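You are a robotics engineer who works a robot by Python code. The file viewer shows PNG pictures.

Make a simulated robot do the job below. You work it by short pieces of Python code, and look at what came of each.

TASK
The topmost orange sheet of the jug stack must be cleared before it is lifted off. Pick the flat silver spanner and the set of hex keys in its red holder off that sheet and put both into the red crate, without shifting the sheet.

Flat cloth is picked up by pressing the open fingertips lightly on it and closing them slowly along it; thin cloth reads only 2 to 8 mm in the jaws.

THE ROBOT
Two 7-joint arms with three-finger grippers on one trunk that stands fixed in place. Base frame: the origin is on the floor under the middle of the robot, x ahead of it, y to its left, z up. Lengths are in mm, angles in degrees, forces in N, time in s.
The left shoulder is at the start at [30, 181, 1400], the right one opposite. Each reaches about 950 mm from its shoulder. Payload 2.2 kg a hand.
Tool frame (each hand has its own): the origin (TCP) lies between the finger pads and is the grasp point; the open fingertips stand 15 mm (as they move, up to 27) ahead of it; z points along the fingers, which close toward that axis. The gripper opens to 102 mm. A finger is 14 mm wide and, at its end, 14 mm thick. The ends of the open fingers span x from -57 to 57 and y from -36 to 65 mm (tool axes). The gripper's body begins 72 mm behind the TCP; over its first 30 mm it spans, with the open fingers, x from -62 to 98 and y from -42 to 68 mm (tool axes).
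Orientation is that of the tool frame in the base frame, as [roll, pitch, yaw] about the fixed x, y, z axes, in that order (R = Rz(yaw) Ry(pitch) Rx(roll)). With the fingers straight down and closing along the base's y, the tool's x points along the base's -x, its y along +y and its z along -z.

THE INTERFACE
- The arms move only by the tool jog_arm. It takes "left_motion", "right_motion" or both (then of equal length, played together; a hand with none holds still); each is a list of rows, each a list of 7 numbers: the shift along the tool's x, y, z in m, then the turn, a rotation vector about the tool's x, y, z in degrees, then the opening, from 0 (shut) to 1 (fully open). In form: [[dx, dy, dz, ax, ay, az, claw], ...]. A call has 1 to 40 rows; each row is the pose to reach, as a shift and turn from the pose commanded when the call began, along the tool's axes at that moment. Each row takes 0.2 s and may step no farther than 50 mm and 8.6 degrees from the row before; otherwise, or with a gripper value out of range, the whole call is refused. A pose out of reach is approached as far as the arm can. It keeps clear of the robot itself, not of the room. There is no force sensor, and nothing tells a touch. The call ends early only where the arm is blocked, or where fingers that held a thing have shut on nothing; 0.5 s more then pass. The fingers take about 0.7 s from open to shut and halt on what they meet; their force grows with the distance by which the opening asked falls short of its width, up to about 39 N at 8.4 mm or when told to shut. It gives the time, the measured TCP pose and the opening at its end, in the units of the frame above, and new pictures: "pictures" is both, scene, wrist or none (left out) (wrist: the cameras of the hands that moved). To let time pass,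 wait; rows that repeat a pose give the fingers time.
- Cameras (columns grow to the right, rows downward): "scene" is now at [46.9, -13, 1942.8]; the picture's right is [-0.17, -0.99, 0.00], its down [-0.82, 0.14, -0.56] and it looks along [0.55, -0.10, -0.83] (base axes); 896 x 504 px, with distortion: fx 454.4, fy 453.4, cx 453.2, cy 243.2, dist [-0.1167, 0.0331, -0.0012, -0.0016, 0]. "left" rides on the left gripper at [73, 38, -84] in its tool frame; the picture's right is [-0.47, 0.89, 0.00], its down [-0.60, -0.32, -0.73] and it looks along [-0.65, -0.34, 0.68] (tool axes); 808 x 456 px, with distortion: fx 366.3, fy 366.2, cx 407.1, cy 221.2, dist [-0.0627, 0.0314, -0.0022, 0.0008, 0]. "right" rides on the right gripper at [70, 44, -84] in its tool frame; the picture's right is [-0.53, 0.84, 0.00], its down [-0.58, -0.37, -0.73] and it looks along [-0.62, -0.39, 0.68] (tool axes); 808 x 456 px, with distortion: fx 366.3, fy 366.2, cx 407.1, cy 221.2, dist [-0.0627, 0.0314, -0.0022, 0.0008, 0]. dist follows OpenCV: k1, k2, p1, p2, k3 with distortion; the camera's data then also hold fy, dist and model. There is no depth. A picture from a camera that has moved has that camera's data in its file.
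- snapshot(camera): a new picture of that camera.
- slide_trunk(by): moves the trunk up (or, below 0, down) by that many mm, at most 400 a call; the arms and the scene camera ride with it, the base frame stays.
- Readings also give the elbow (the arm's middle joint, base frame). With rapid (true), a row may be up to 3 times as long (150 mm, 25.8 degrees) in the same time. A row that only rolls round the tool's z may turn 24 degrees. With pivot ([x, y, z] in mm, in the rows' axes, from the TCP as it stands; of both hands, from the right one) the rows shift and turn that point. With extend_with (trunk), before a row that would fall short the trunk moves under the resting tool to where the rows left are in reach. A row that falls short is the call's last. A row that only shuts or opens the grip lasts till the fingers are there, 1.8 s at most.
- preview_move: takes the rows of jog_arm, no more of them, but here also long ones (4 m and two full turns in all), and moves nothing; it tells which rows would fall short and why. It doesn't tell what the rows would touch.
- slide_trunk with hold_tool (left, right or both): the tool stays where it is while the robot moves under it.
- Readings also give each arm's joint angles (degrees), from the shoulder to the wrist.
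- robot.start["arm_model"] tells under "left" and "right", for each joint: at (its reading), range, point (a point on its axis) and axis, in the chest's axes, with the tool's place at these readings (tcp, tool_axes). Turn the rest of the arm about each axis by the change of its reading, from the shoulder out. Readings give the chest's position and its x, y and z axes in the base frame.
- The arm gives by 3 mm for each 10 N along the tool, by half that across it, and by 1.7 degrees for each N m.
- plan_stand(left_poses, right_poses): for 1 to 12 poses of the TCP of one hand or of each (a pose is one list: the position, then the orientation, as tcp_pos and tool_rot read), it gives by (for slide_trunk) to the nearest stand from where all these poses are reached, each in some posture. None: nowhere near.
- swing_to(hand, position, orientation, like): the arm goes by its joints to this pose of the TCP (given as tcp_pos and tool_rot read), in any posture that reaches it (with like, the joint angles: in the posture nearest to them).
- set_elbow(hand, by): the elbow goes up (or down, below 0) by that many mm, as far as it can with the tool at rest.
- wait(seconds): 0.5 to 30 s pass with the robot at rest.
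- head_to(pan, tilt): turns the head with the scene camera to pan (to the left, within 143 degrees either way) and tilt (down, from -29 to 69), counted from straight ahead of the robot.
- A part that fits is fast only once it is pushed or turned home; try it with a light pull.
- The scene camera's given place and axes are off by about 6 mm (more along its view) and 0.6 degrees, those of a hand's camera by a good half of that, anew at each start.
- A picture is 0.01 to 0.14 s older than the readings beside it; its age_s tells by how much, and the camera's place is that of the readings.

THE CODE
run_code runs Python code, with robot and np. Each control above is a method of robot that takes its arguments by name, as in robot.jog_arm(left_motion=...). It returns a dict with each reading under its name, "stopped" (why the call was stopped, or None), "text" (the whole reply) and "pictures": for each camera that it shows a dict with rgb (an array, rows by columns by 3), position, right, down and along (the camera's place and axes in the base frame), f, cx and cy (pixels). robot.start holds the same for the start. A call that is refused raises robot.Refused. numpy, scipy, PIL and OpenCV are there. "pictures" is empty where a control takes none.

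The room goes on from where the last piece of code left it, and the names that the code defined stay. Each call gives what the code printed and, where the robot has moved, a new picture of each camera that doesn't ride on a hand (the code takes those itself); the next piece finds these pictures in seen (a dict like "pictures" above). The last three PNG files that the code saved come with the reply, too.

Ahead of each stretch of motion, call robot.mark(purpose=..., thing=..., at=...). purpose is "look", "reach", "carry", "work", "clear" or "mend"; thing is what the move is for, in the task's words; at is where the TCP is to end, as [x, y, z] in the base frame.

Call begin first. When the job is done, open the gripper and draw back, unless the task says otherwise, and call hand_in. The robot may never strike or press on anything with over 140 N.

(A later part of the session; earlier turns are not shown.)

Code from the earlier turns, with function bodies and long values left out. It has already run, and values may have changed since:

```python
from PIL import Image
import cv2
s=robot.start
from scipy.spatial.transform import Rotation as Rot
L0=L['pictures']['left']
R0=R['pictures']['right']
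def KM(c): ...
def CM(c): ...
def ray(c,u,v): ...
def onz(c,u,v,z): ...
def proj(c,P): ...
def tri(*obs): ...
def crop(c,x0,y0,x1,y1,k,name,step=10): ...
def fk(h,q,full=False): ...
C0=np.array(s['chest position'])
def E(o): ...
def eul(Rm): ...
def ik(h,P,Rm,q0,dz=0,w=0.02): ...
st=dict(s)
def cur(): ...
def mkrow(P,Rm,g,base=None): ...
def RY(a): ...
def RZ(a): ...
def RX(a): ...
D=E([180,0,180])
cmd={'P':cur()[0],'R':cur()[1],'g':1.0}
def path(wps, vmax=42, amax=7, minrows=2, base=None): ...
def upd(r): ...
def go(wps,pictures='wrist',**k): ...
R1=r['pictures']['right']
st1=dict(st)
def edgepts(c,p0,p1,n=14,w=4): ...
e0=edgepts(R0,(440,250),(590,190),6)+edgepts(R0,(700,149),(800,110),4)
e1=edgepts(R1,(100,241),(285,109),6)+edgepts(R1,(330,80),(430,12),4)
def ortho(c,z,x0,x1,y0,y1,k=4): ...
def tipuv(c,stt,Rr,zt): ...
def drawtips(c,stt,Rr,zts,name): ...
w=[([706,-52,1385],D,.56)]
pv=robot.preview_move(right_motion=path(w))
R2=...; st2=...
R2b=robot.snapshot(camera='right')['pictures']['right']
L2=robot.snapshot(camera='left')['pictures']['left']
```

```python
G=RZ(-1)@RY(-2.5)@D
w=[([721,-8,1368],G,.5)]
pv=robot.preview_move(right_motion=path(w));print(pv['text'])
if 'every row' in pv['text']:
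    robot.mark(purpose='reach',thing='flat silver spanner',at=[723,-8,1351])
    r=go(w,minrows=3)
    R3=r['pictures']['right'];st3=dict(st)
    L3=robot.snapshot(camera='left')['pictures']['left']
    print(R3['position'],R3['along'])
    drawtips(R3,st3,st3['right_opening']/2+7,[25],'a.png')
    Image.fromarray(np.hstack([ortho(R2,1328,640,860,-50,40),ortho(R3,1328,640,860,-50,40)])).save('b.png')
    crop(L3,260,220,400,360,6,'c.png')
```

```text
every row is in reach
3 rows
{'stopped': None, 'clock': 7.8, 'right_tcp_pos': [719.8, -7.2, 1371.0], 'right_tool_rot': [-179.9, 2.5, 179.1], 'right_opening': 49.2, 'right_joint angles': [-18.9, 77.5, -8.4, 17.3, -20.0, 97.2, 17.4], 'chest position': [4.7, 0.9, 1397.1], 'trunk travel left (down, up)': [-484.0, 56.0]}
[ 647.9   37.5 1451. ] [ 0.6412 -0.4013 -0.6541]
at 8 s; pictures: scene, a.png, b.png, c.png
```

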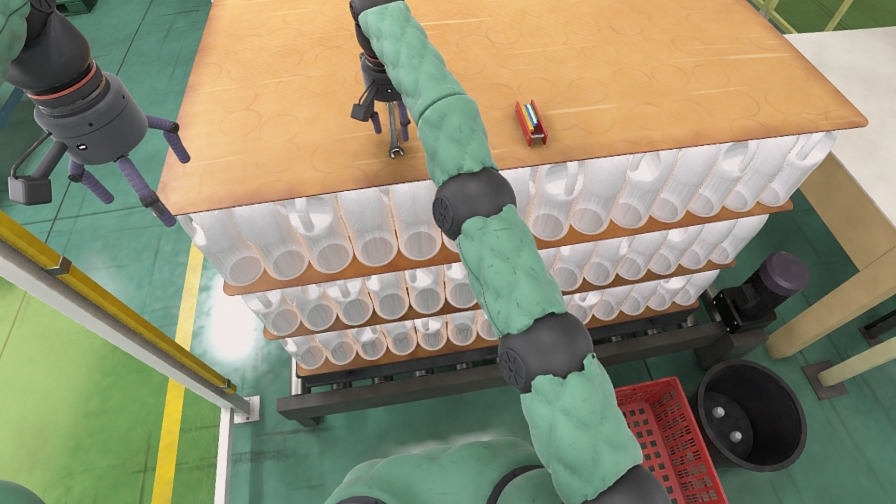

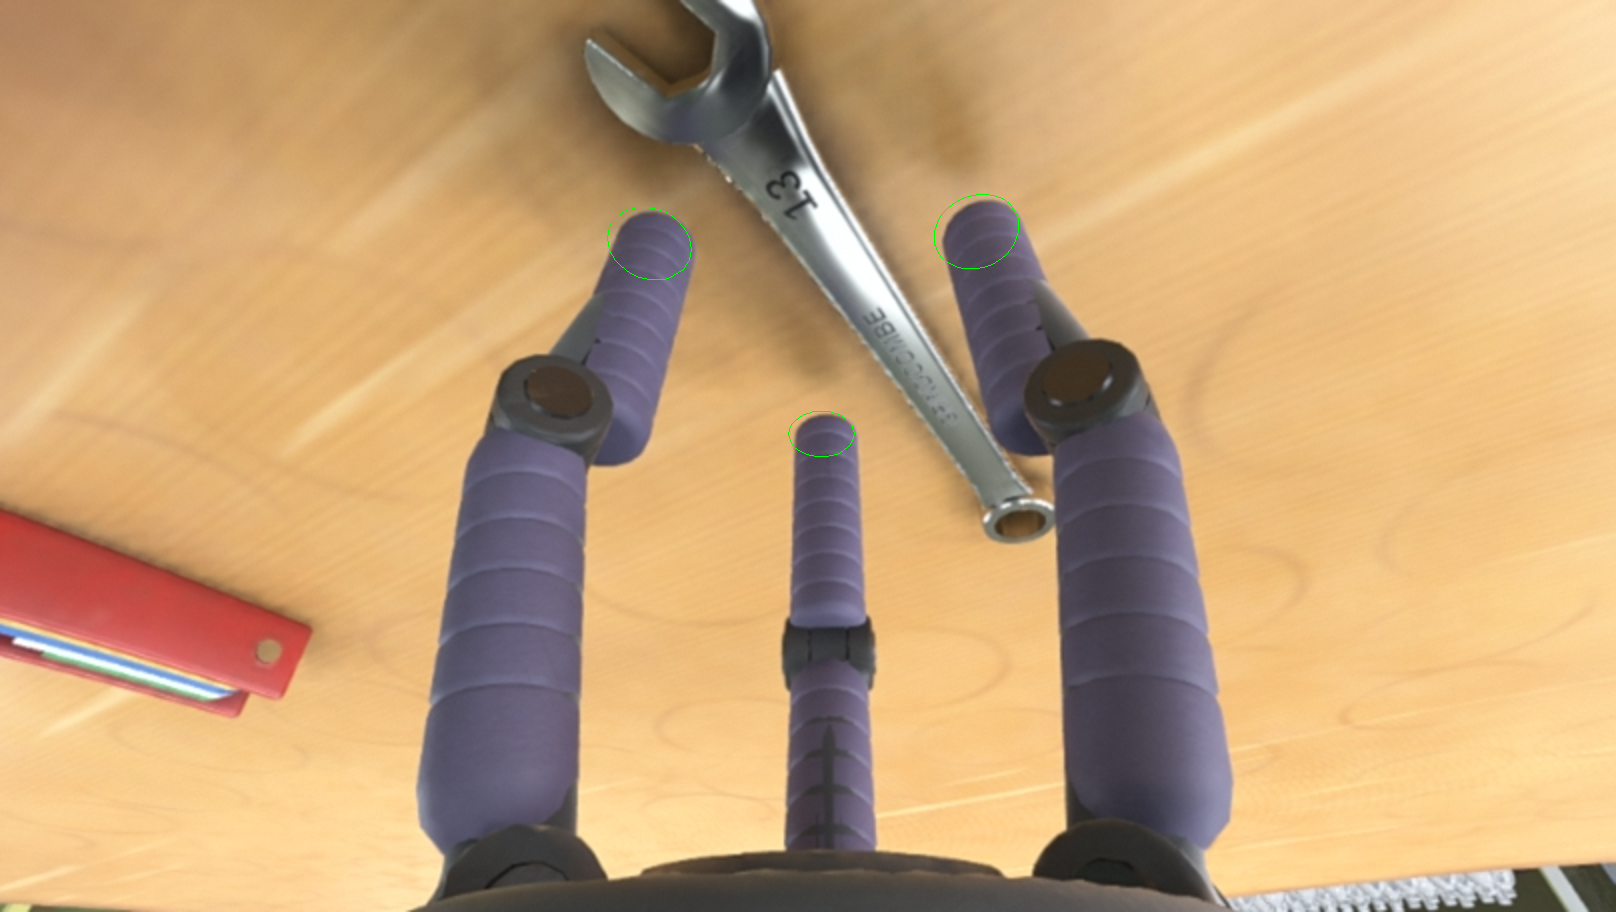

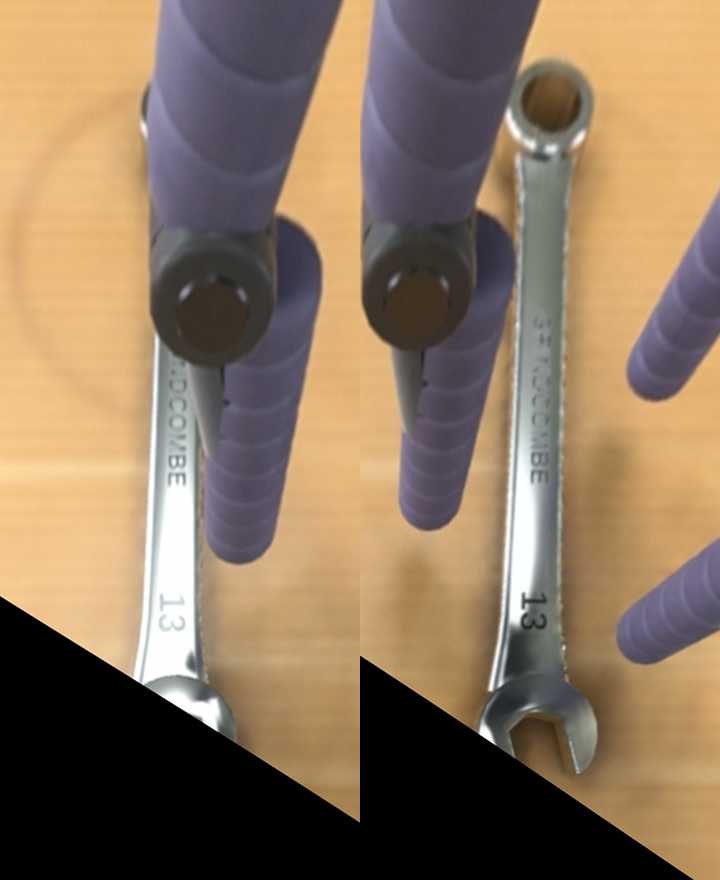

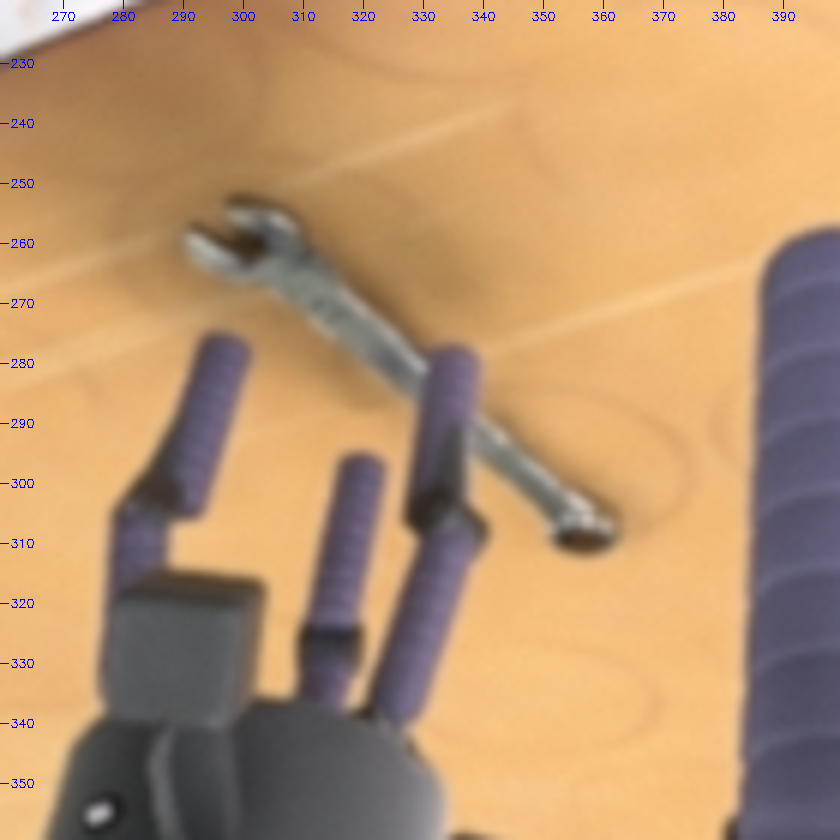

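```python
print('ring',tri((R3,509,260.3),(L3,356.7,309)))
print('jaw tip',tri((R3,296.5,22),(L3,291.3,259.8)))
print('13',tri((R3,395.5,97),(R2,517.5,54)),tri((R3,395.5,97),(L3,314.5,271.3)))
print('E',tri((R3,435.5,157),(R2,541.5,119.5)))
print('rivet',tri((R1,391.2,243),(R2,196.7,298.7),(R3,133.3,325.5)))
# tips (centre of end face)
print('tip+y',tri((R3,490.5,117),(L3,334.8,280)))
print('tip near',tri((R3,327.5,122),(L3,297,278)))
print('tip far',tri((R3,413,217.5),(L3,319.8,297.5)))
P=np.array(st3['right_tcp_pos']);Rm=E(st3['right_tool_rot'])
print([ (P+Rm@np.array([31.6*np.cos(np.radians(a)),31.6*np.sin(np.radians(a)),25])).round(1) for a in(90,330,210)])
# sheet texture consistency
def hp(a):
    g=a[...,2].astype(np.float32);return cv2.GaussianBlur(g,(0,0),1.5)-cv2.GaussianBlur(g,(0,0),8)
def msk(a):
    a=a.astype(int);m=((a[...,0]-a[...,2]>60)&(a[...,1]>130)).astype(np.uint8);return cv2.erode(m,np.ones((41,41)))>0
for nm,A,B in(('12',R1,R2),('13',R1,R3),('23',R2,R3),('03',R0,R3)):
    out=[]
    for z in range(1319,1332):
        a=ortho(A,z,630,900,-240,130,2);b=ortho(B,z,630,900,-240,130,2);m=msk(a)&msk(b)
        out.append((z,round(float(np.corrcoef(hp(a)[m],hp(b)[m])[0,1]),2)))
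    print(nm,out)
```

```text
ring (array([ 821.7,   -5. , 1332.6]), [2.4, 2.4])
jaw tip (array([ 667.8,  -16. , 1325.2]), [0.8, 0.8])
13 (array([ 706.8,   -2.9, 1328.5]), [0.2, 0.2]) (array([ 707.8,   -5.1, 1324.3]), [1.4, 1.4])
E (array([ 738.2,   -4.1, 1330.6]), [0.1, 0.1])
rivet (array([ 742.4, -250.6, 1339.9]), [1.1, 0.5, 0.6])
tip+y (array([ 723.8,   23.6, 1340.3]), [2.1, 2.1])
tip near (array([ 697.6,  -28. , 1335. ]), [1.0, 1.0])
tip far (array([ 753. ,  -26.8, 1340.4]), [2.1, 2.1])
[array([ 721.4,   24.3, 1346. ]), array([ 693.3,  -22.6, 1344.9]), array([ 748. ,  -23.5, 1347.2])]
12 [(1319, -0.18), (1320, -0.12), (1321, -0.05), (1322, 0.03), (1323, 0.11), (1324, 0.21), (1325, 0.29), (1326, 0.37), (1327, 0.43), (1328, 0.46), (1329, 0.46), (1330, 0.44), (1331, 0.4)]
13 [(1319, -0.23), (1320, -0.18), (1321, -0.11), (1322, -0.01), (1323, 0.11), (1324, 0.23), (1325, 0.35), (1326, 0.43), (1327, 0.47), (1328, 0.46), (1329, 0.44), (1330, 0.38), (1331, 0.31)]
23 [(1319, 0.77), (1320, 0.8), (1321, 0.82), (1322, 0.84), (1323, 0.86), (1324, 0.87), (1325, 0.87), (1326, 0.86), (1327, 0.84), (1328, 0.83), (1329, 0.81), (1330, 0.78), (1331, 0.74)]
03 [(1319, -0.16), (1320, -0.24), (1321, -0.29), (1322, -0.22), (1323, 0.05), (1324, 0.45), (1325, 0.78), (1326, 0.82), (1327, 0.56), (1328, 0.16), (1329, -0.17), (1330, -0.32), (1331, -0.31)]
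at 8 s; pictures: none, as the robot has not moved
```

```python
w=[([725,-8.7,1349],G,.42)]
pv=robot.preview_move(right_motion=path(w));print(pv['text'])
if 'every row' in pv['text']:
    robot.mark(purpose='reach',thing='flat silver spanner',at=[724,-8,1352])
    r=go(w,minrows=4)
    R4=r['pictures']['right'];st4=dict(st)
    L4=robot.snapshot(camera='left')['pictures']['left']
    print(R4['position'],R4['along'])
    Image.fromarray(R4['rgb']).resize((1616,912),Image.BICUBIC).save('a.png')
    crop(L4,260,220,400,360,6,'c.png')
```

```text
every row is in reach
4 rows
{'stopped': None, 'clock': 9.1, 'right_tcp_pos': [723.0, -7.1, 1356.2], 'right_tool_rot': [179.8, 2.4, 178.9], 'right_opening': 40.2, 'right_joint angles': [-18.3, 75.6, -7.2, 21.6, -19.7, 93.7, 18.3], 'chest position': [3.2, 2.6, 1398.0], 'trunk travel left (down, up)': [-484.0, 56.0]}
[ 650.7   38.4 1437.7] [ 0.6375 -0.4001 -0.6585]
at 9 s; pictures: scene, a.png, c.png
```

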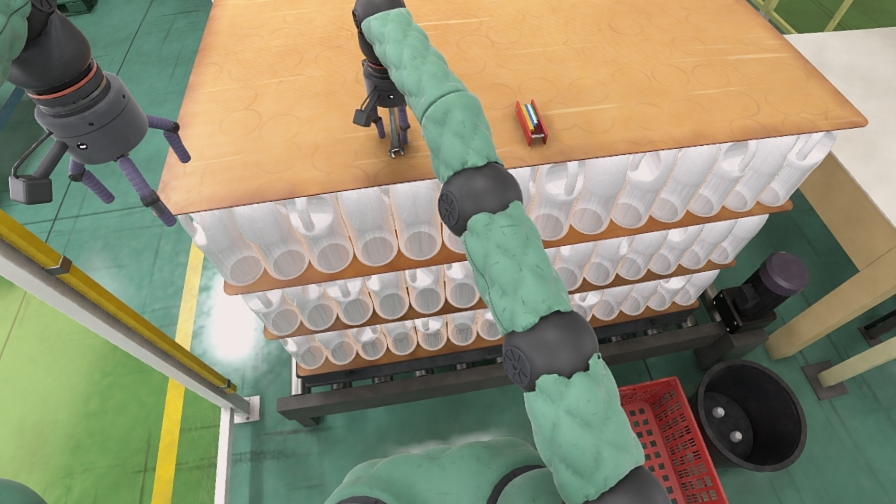

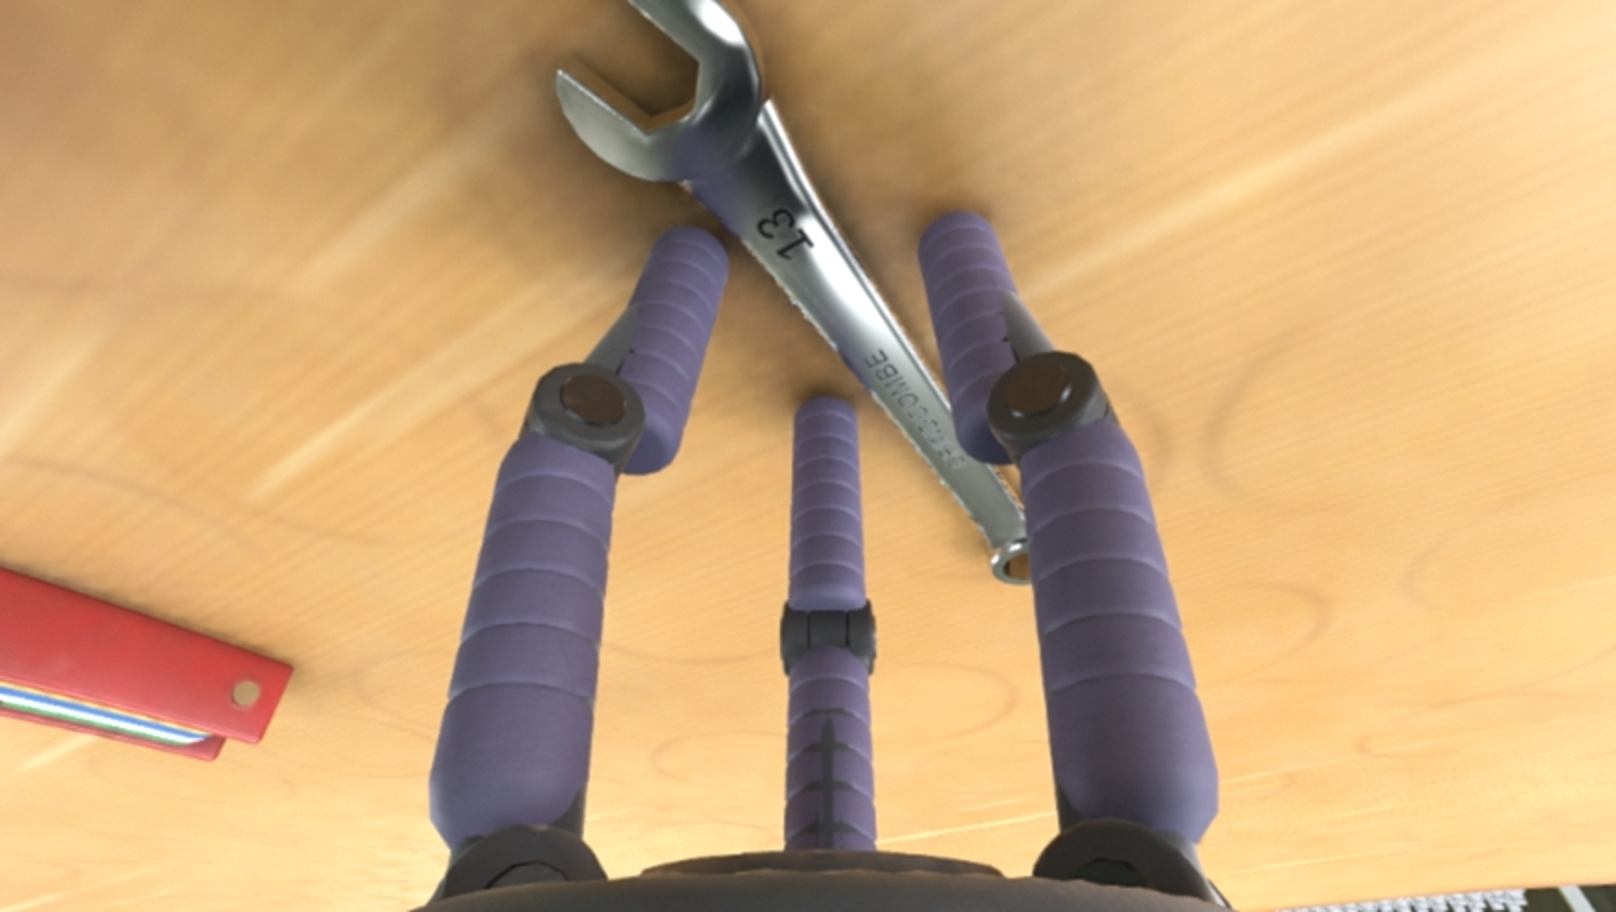

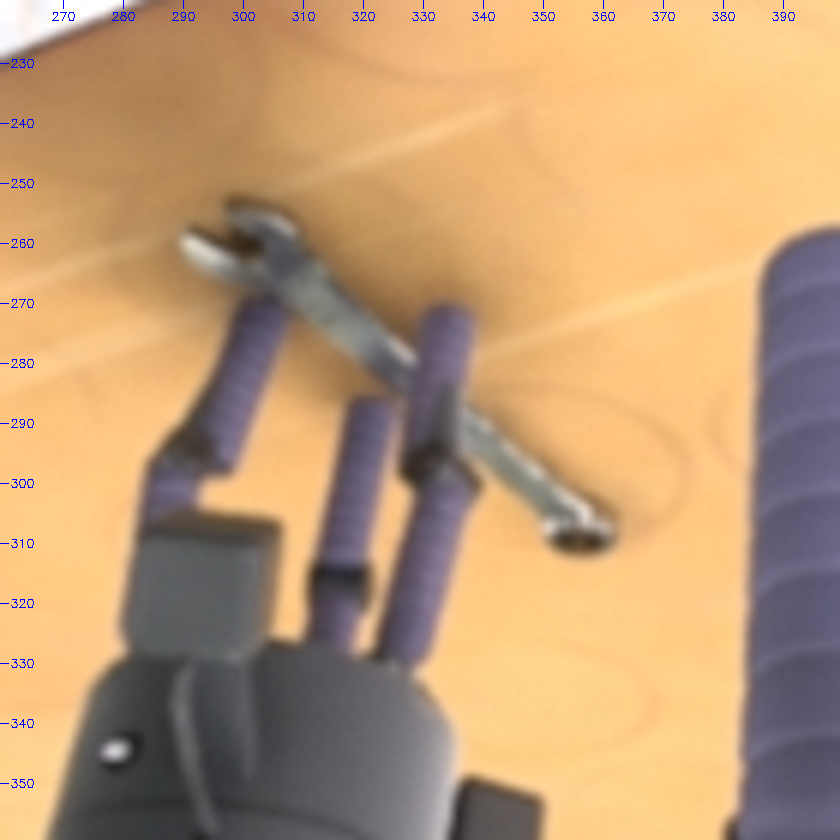

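```python
print('cam rot 3->4',Rot.from_matrix(CM(R4).T@CM(R3)).as_rotvec(degrees=True).round(2))
for a,c in ((s,R0),(st1,R1),(st2,R2),(st3,R3),(st4,R4)):
    p,rr=fk('right',a['right_joint angles']);print((p+C0).round(1),eul(rr).round(2),a['right_tcp_pos'],(np.array(a['right_tcp_pos'])-p-C0).round(1), (CM(c)@(np.array(a['right_tcp_pos'])-c['position'])).round(1))
print('jaw tip',tri((R4,282,38),(L4,290.8,260)),tri((R4,279.5,35.5),(R3,293.5,20)))
print('13',tri((R4,392,116.5),(R2,517.5,54)),tri((R4,392,116.5),(L4,314.2,271.5)))
print('E',tri((R4,437,178),(R2,541.5,119.5)))
print('tip+y',tri((R4,478.5,123),(L4,333.8,273.2)))
print('tip near',tri((R4,344.5,130),(L4,303.5,272)))
print('tip far',tri((R4,413,209.5),(L4,321.3,288.2)))
P=np.array(st4['right_tcp_pos']);Rm=E(st4['right_tool_rot'])
print([ (P+Rm@np.array([27.1*np.cos(np.radians(a)),27.1*np.sin(np.radians(a)),26])).round(1) for a in(90,330,210)])
crop(R4,300,70,520,240,6,'a.png')
print(L3['position'],L4['position'],L3['along'],L4['along'])
```

```text
cam rot 3->4 [ 0.3   0.21 -0.2 ]
[ 317.8 -377.4 1555.2] [-179.98    0.28  179.97] [320.9, -377.2, 1553.3] [ 3.1  0.2 -1.9] [ -0.3  -3.6 117.8]
[ 603.  -149.9 1466.3] [-179.97    0.44  179.8 ] [607.0, -148.9, 1462.8] [ 4.   1.  -3.5] [ -1.1  -6.1 118.5]
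[ 700.1  -53.8 1391.5] [-179.95    0.49  179.72] [704.6, -51.0, 1387.4] [ 4.5  2.8 -4.1] [  0.9  -4.6 116.8]
[ 716.2   -9.4 1374.8] [179.96   2.8  179.13] [719.8, -7.2, 1371.0] [ 3.6  2.2 -3.8] [ 1.000e-01 -5.100e+00  1.164e+02]
[ 719.2  -10.5 1360. ] [179.78   2.65 178.91] [723.0, -7.1, 1356.2] [ 3.8  3.4 -3.8] [ -0.3  -5.1 118. ]
jaw tip (array([ 668.5,  -16.6, 1324.4]), [1.4, 1.4]) (array([ 669.6,  -20.7, 1313.4]), [0.4, 0.4])
13 (array([ 708.1,   -2.8, 1326.9]), [0.7, 0.7]) (array([ 708.5,   -5. , 1324.3]), [2.0, 2.0])
E (array([ 740.9,   -3.9, 1328. ]), [0.7, 0.7])
tip+y (array([ 725.1,   20. , 1326.6]), [3.1, 3.1])
tip near (array([ 706.2,  -25.1, 1319.6]), [1.7, 1.7])
tip far (array([ 749.7,  -22.9, 1326.5]), [2.9, 2.9])
[array([ 724.6,   20.1, 1330.3]), array([ 700.4,  -20.1, 1329.2]), array([ 747.3,  -21. , 1331.2])]
[ 372.7  326.7 1642. ] [ 372.4  327.5 1641.8] [ 0.6465 -0.3401 -0.6829] [ 0.6466 -0.3404 -0.6827]
at 9 s; pictures: a.png
```

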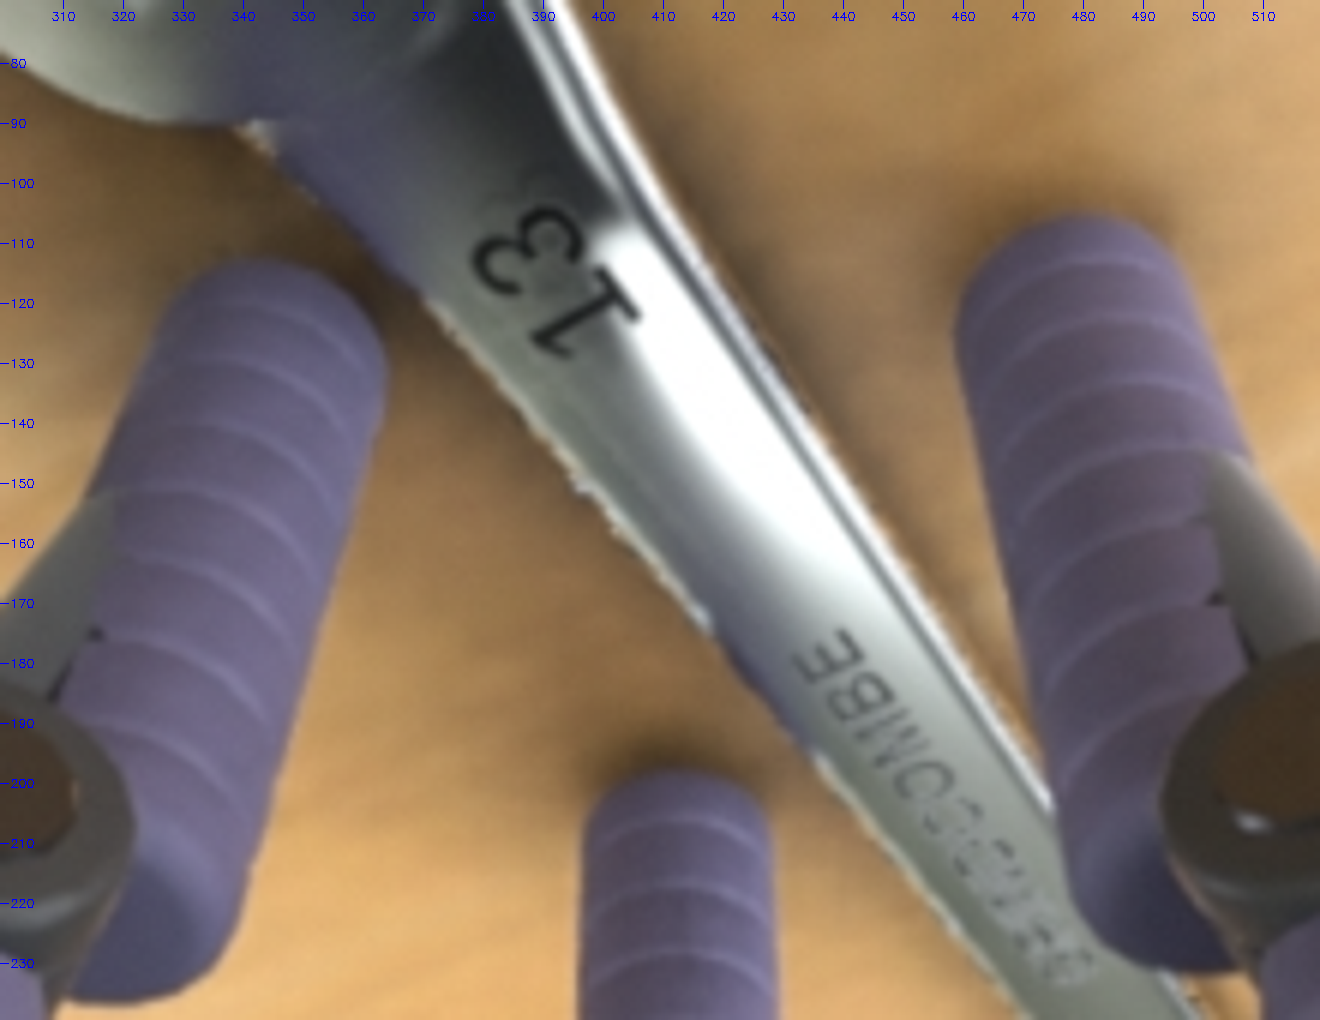

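```python
robot.mark(purpose='reach',thing='flat silver spanner',at=[724,-8,1356])
b=(cmd['P'],cmd['R'])
rows=[mkrow([725,-8.7,z],G,g,b) for z,g in((1350.5,.36),(1351,.30),(1351,.24),(1351,.18),(1351,0.))]
r=robot.jog_arm(right_motion=[[float(a) for a in x] for x in rows],pictures='wrist');cmd.update(P=np.array([725,-8.7,1351.]),g=0.);upd(r)
R5=r['pictures']['right'];L5=robot.snapshot(camera='left')['pictures']['left']
Image.fromarray(R5['rgb']).resize((1616,912),Image.BICUBIC).save('a.png')
crop(L5,260,220,400,360,6,'c.png')
```

```text
{'stopped': None, 'clock': 11.5, 'right_tcp_pos': [723.0, -8.5, 1355.9], 'right_tool_rot': [179.9, 2.4, 179.0], 'right_opening': 20.1, 'right_joint angles': [-18.3, 78.5, -9.3, 18.9, -19.9, 95.6, 17.5], 'chest position': [3.4, 2.2, 1397.9], 'trunk travel left (down, up)': [-484.0, 56.0]}
at 11 s; pictures: scene, a.png, c.png
```

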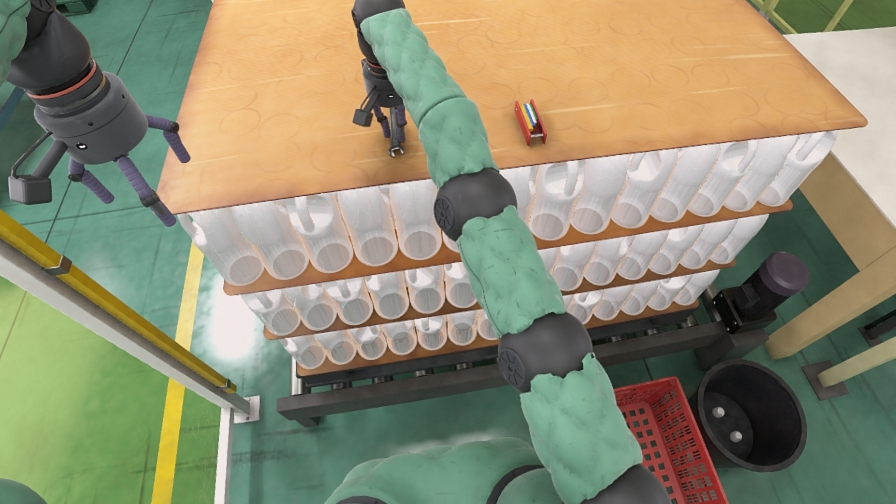

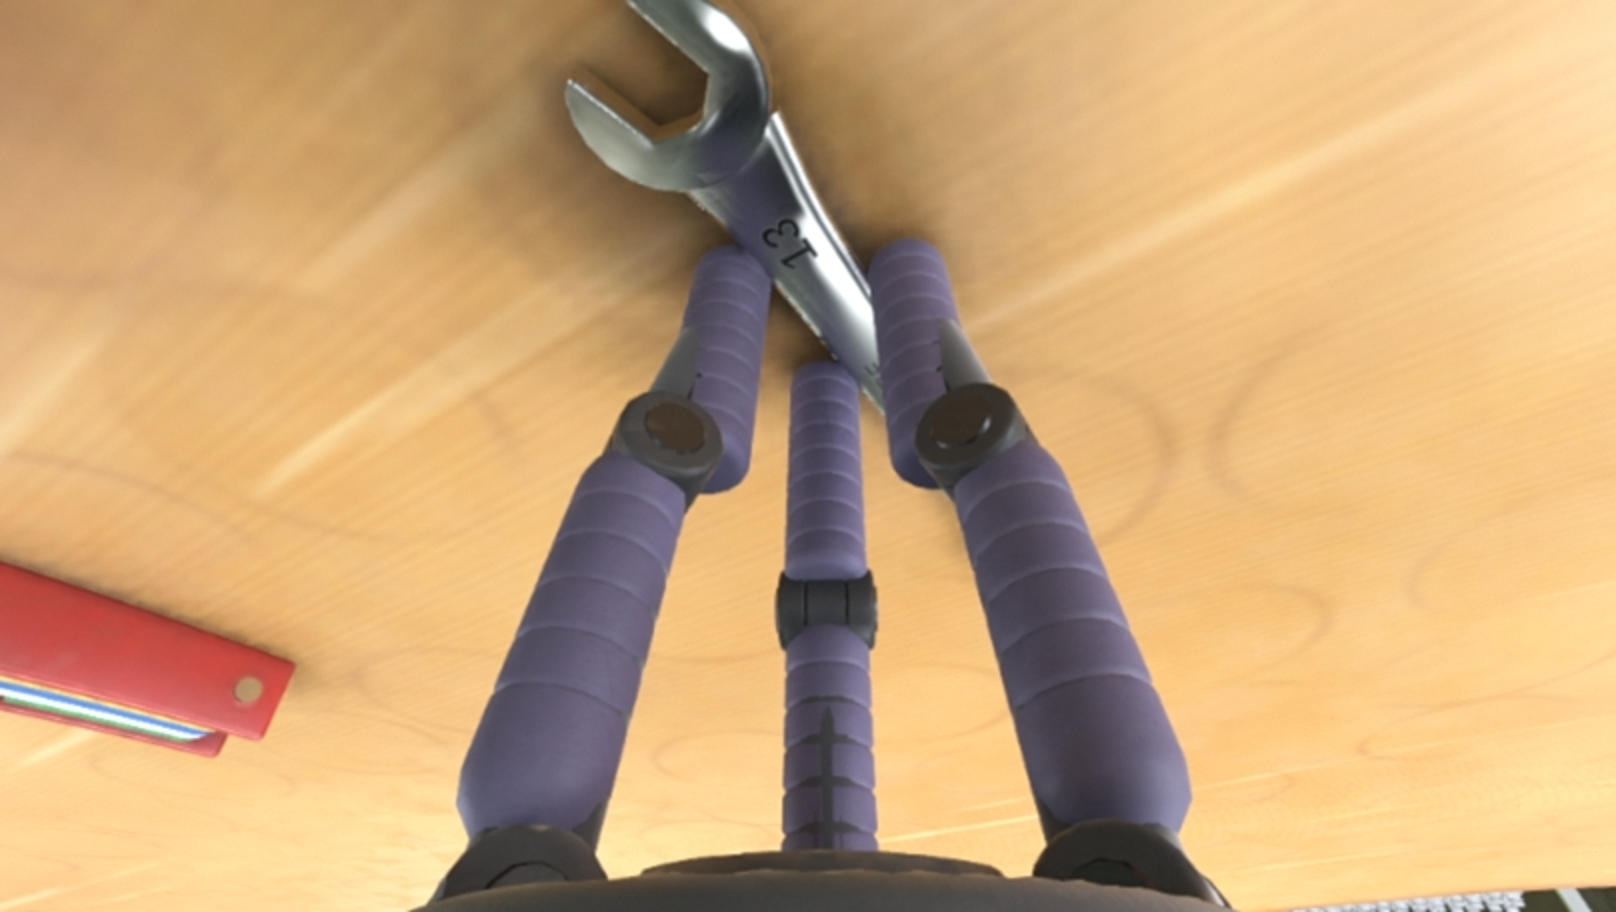

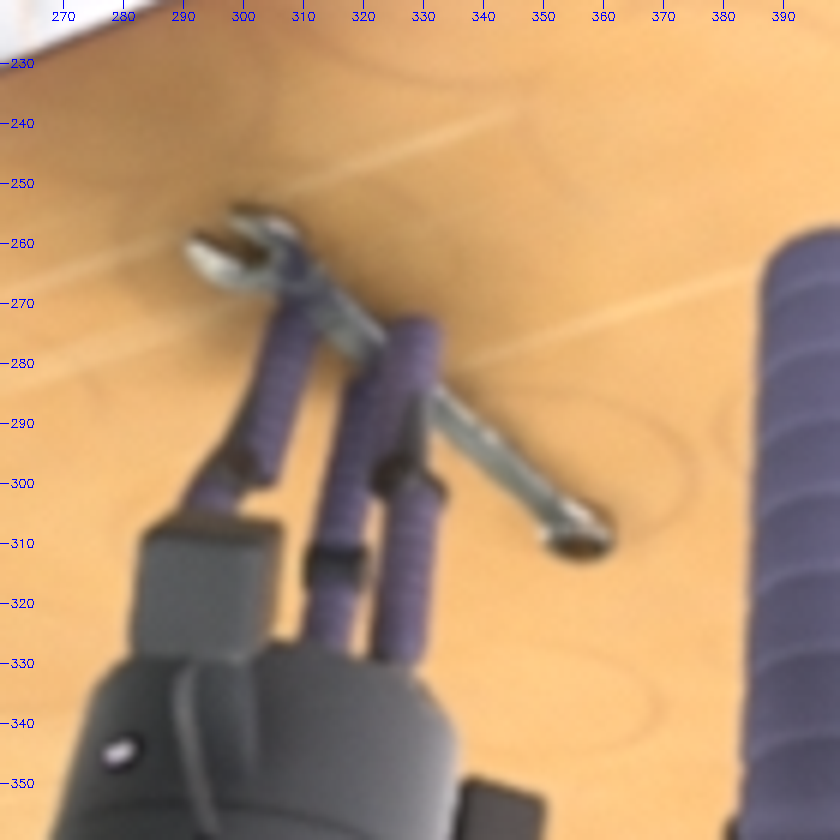

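```python
G2=RZ(-1)@RY(-4)@D
w=[([722,-9.5,1368],RZ(-1)@RY(-3)@D,0.),([680,-50,1420],G2,0.)]
pv=robot.preview_move(right_motion=path(w,vmax=25));print(pv['text'])
if 'every row' in pv['text']:
    robot.mark(purpose='carry',thing='flat silver spanner',at=[130,-720,150])
    r=go(w,vmax=25)
    R6=r['pictures']['right'];L6=robot.snapshot(camera='left')['pictures']['left']
    Image.fromarray(R6['rgb']).resize((1616,912),Image.BICUBIC).save('a.png')
    crop(L6,180,240,360,400,5,'c.png')
```

```text
every row is in reach
6 rows
{'stopped': None, 'clock': 13.9, 'right_tcp_pos': [679.7, -48.3, 1422.9], 'right_tool_rot': [-179.9, 3.8, 179.1], 'right_opening': 20.1, 'right_joint angles': [-18.5, 50.0, 2.7, 45.3, -20.4, 85.0, 21.1], 'chest position': [4.2, 2.5, 1398.2], 'trunk travel left (down, up)': [-484.0, 56.0]}
at 14 s; pictures: scene, a.png, c.png
```

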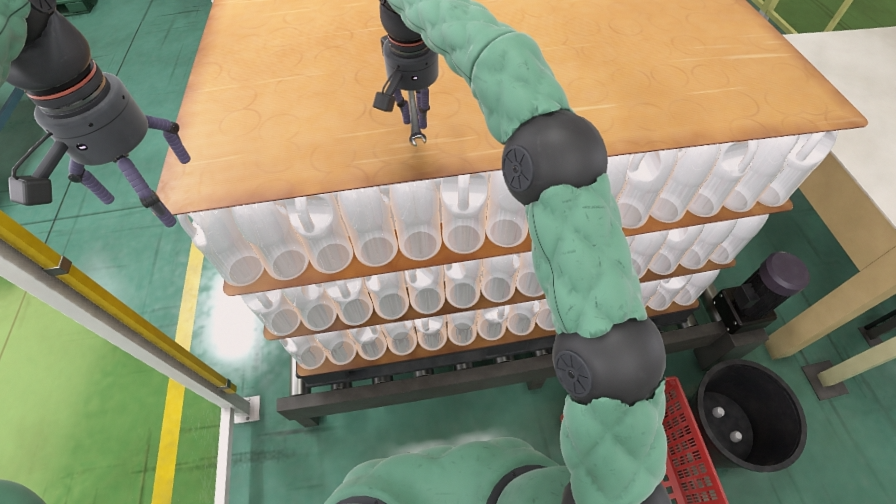

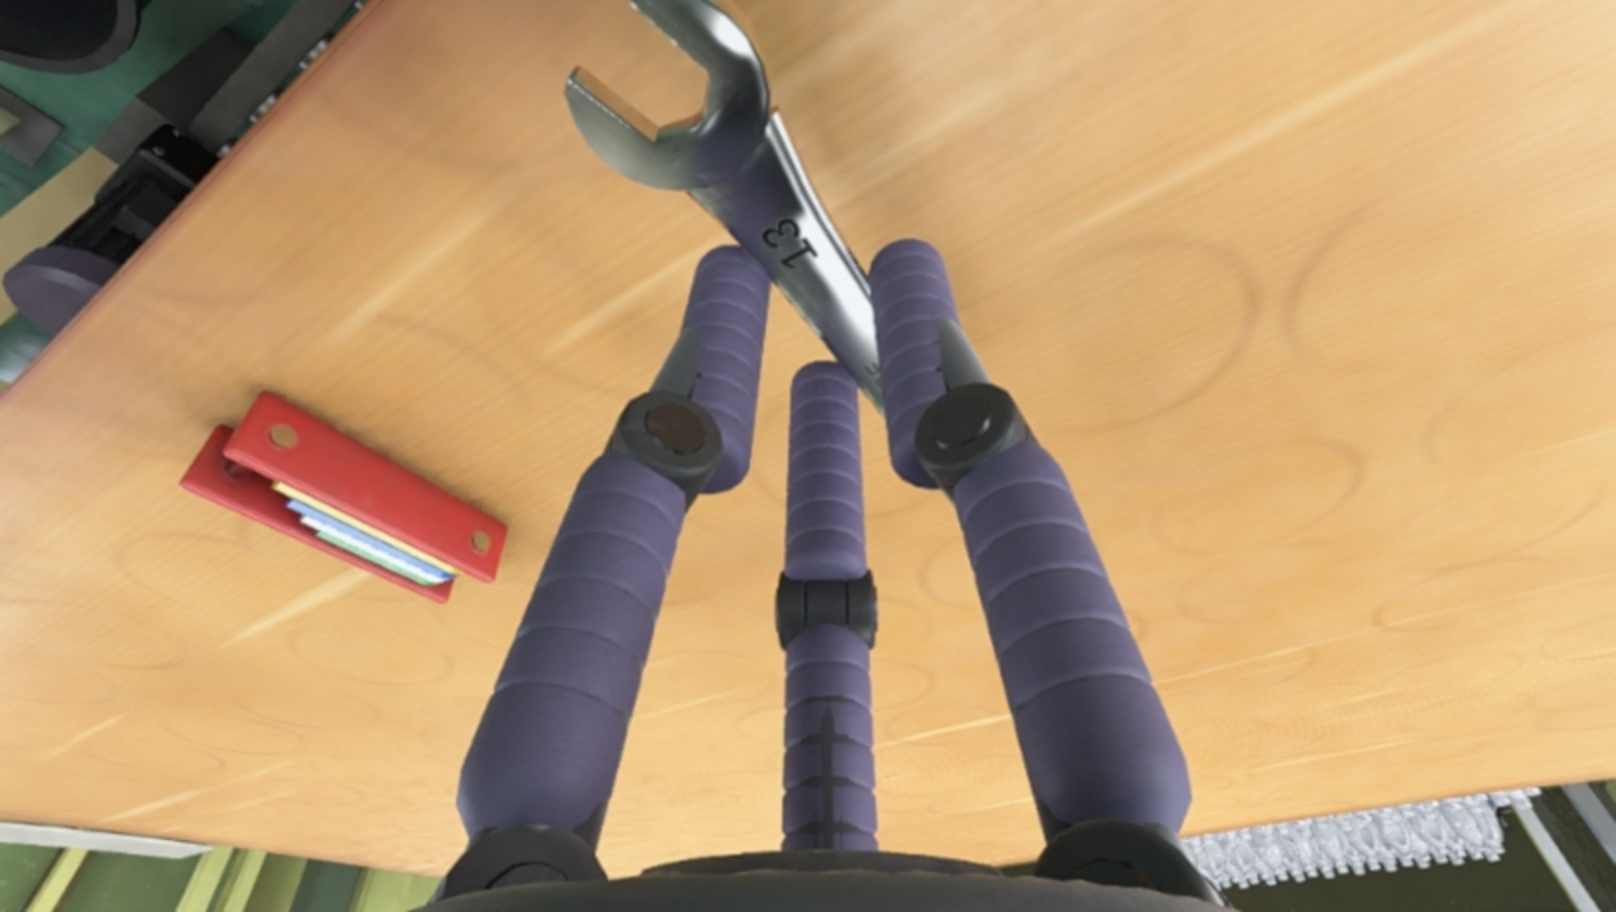

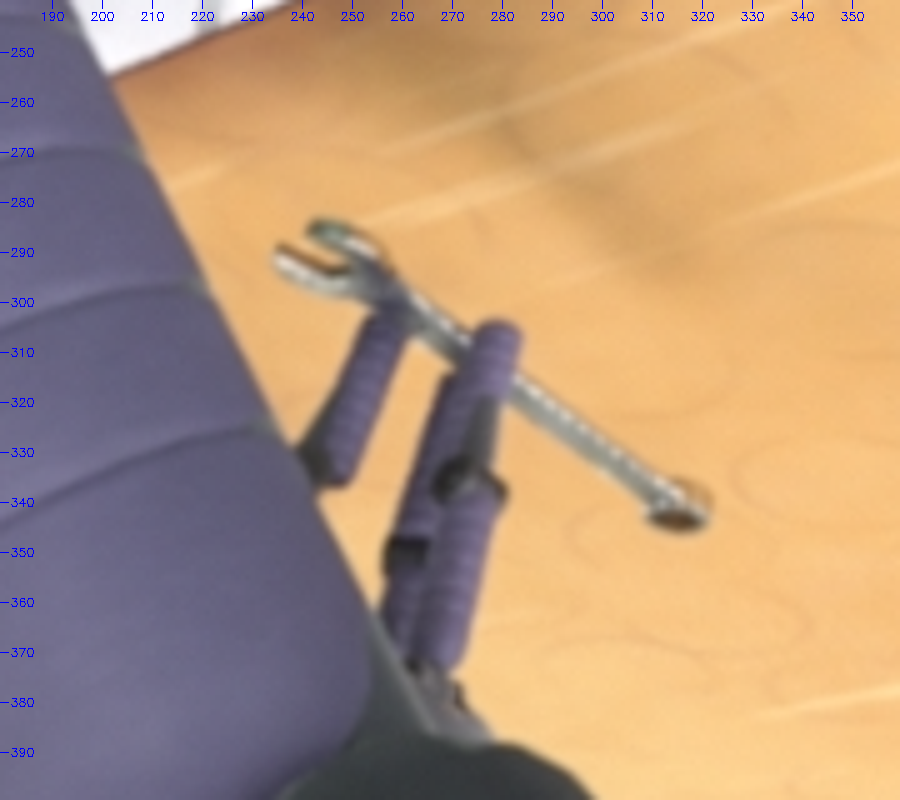

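```python
robot.mark(purpose='look',thing='red crate',at=[680,-48,1423])
r=robot.head_to(pan=-48,tilt=58);S6=r['pictures']['scene']
Image.fromarray(S6['rgb']).resize((1792,1008),Image.LANCZOS).save('a.png')
def OR(lx,ly=4): return RX(-lx)@RY(-ly)@D
print(OR(25)[:,2])
b=(cmd['P'],cmd['R'])
pre=[([520,-430,1440],OR(2)),([290,-690,1330],OR(8)),([150,-740,1100],OR(15)),([120,-730,920],OR(20))]
for x,y in((120,-720),(120,-700),(0,-720)):
 for lx in (15,20,25,30):
  for z in range(120,260,10):
    rows=[mkrow(P,Rm,0,b) for P,Rm in pre]+[mkrow([x,y,z+484],OR(lx,4 if x>50 else 0),0,b)]
    t=robot.preview_move(right_motion=rows)['text']
    if 'every row' in t: print(x,y,lx,z);break
  else: print(x,y,lx,t)
```

```text
[ 0.06975647 -0.42158878 -0.90410007]
120 -720 15 160
120 -720 20 150
120 -720 25 140
120 -720 30 140
120 -700 15 140
120 -700 20 130
120 -700 25 120
120 -700 30 120
0 -720 15 210
0 -720 20 140
0 -720 25 140
0 -720 30 130
at 15 s; pictures: scene, a.png
```

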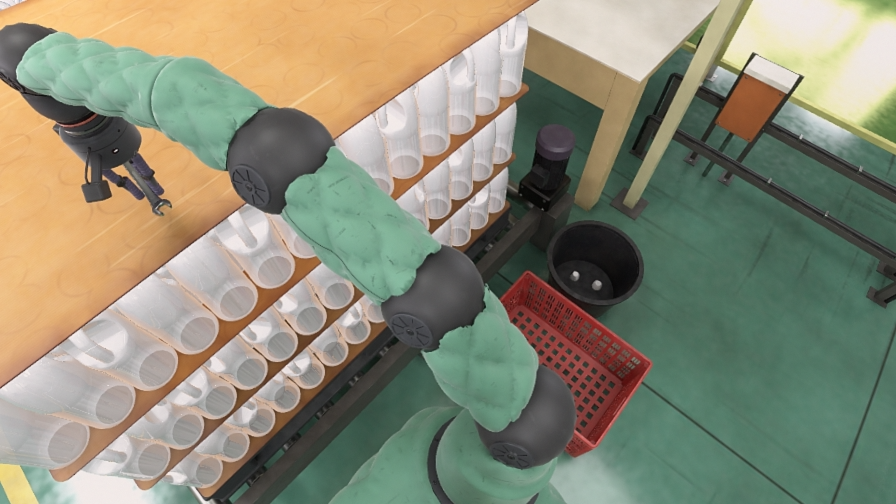

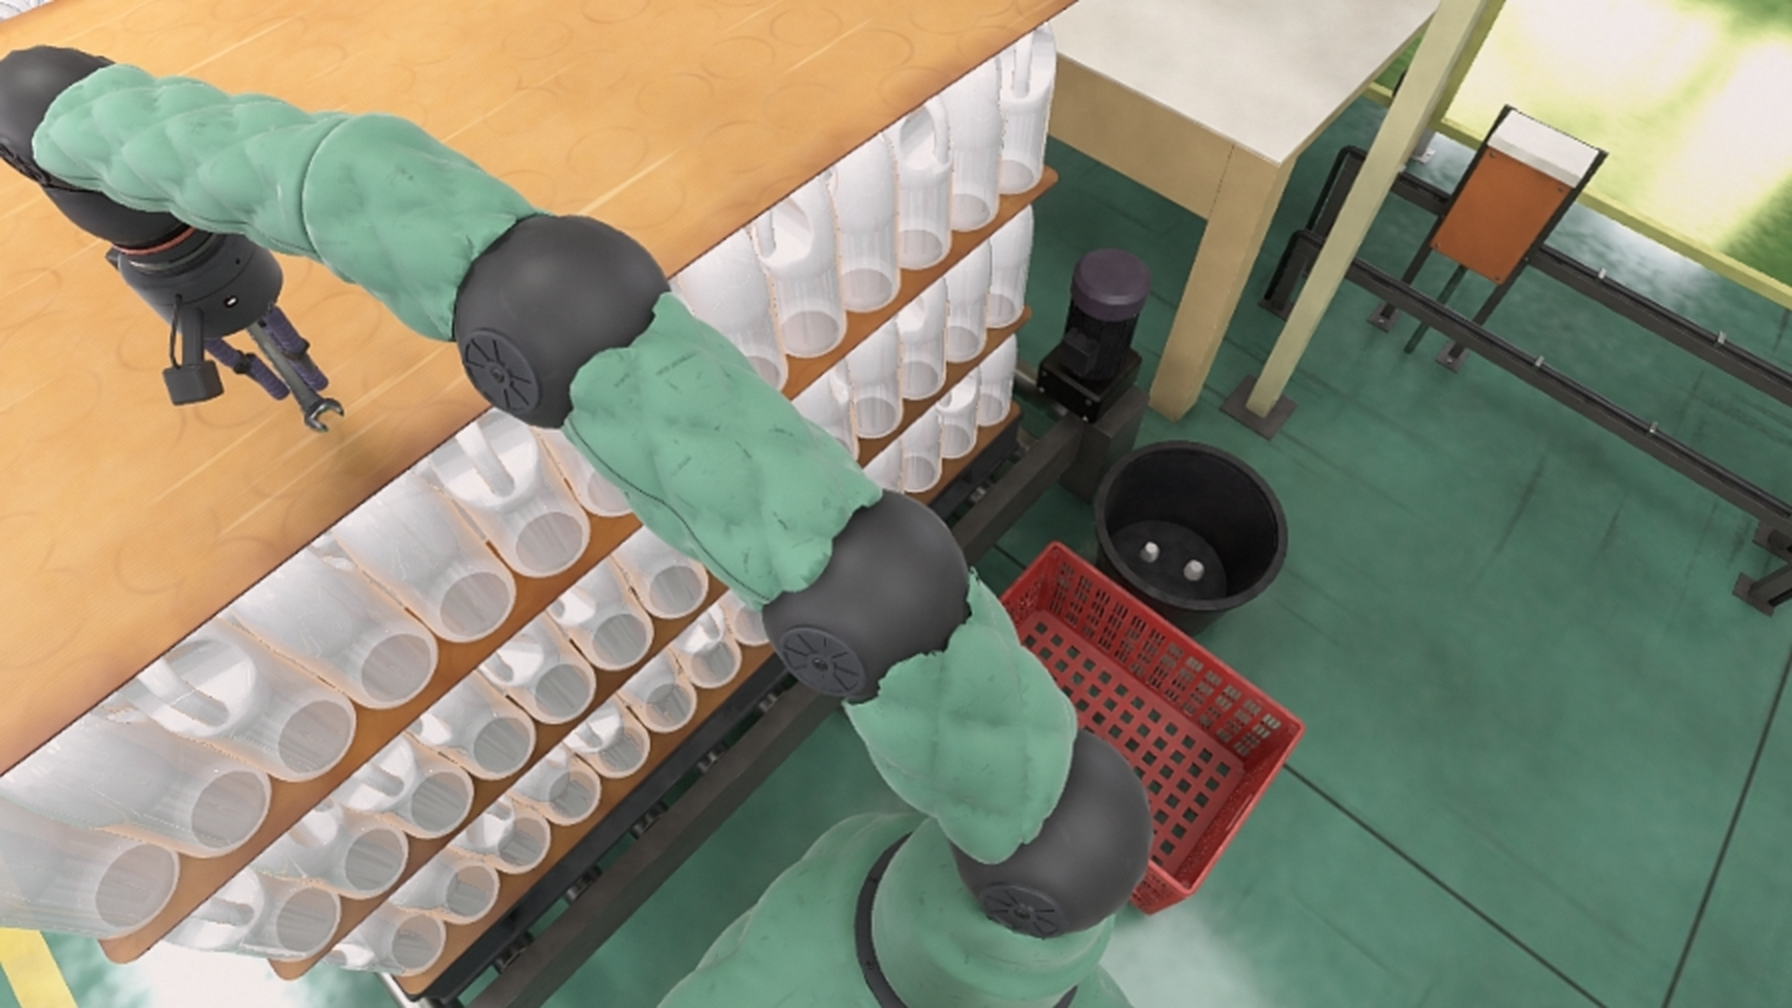

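```python
for z in (280,300): print([onz(S6,u,v,z).round() for u,v in [(528,271),(652,361),(595,447)]])
print(onz(S6,574,456,0))
w=[(P,Rm,0.) for P,Rm in pre]
pv=robot.preview_move(right_motion=path(w));print(pv['text'])
if 'every row' in pv['text']:
    robot.mark(purpose='carry',thing='flat silver spanner',at=[120,-720,145])
    r=go(w)
    R7=r['pictures']['right']
    Image.fromarray(R7['rgb']).resize((1616,912),Image.BICUBIC).save('a.png')
    print(r['text'])
```

```text
[array([ 388., -930.,  280.]), array([-208., -936.,  280.]), array([-212., -532.,  280.])]
[array([ 383., -919.,  300.]), array([-205., -926.,  300.]), array([-209., -526.,  300.])]
[-206.46483172 -528.84693264    0.        ]
every row is in reach
32 rows
{'stopped': None, 'clock': 22.3, 'right_tcp_pos': [118.6, -730.2, 920.9], 'right_tool_rot': [-160.1, 3.7, -178.7], 'right_opening': 20.1, 'right_joint angles': [82.5, 27.8, 55.8, 54.7, -27.9, 1.6, -56.2], 'chest position': [2.9, -1.8, 1397.9], 'trunk travel left (down, up)': [-484.0, 56.0]}
clock: 22.3
left_tcp_pos: [445.5, 286.6, 1558.1]
left_tool_rot: [179.9, -0.1, 179.9]
left_opening: 100.2
left_joint angles: [-4.6, 3.4, 2.6, 84.9, -20.0, 90.8, 4.6]
left_elbow: [94.7, 302.0, 1747.3]
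right_tcp_pos: [118.6, -730.2, 920.9]
right_tool_rot: [-160.1, 3.7, -178.7]
right_opening: 20.1
right_joint angles: [82.5, 27.8, 55.8, 54.7, -27.9, 1.6, -56.2]
right_elbow: [65.3, -490.9, 1441.3]
right joints allow a turn about the tool's z of: [250.0, -250.0]
trunk travel left (down, up): [-484.0, 56.0]
chest position: [2.9, -1.8, 1397.9]
chest axes: [[1.0, 0.0, -0.0016], [0.0, 1.0, 0.0013], [0.0016, -0.0013, 1.0]]
head pan, tilt: [-48.1, 58.0]
at 22 s; pictures: scene, a.png
```

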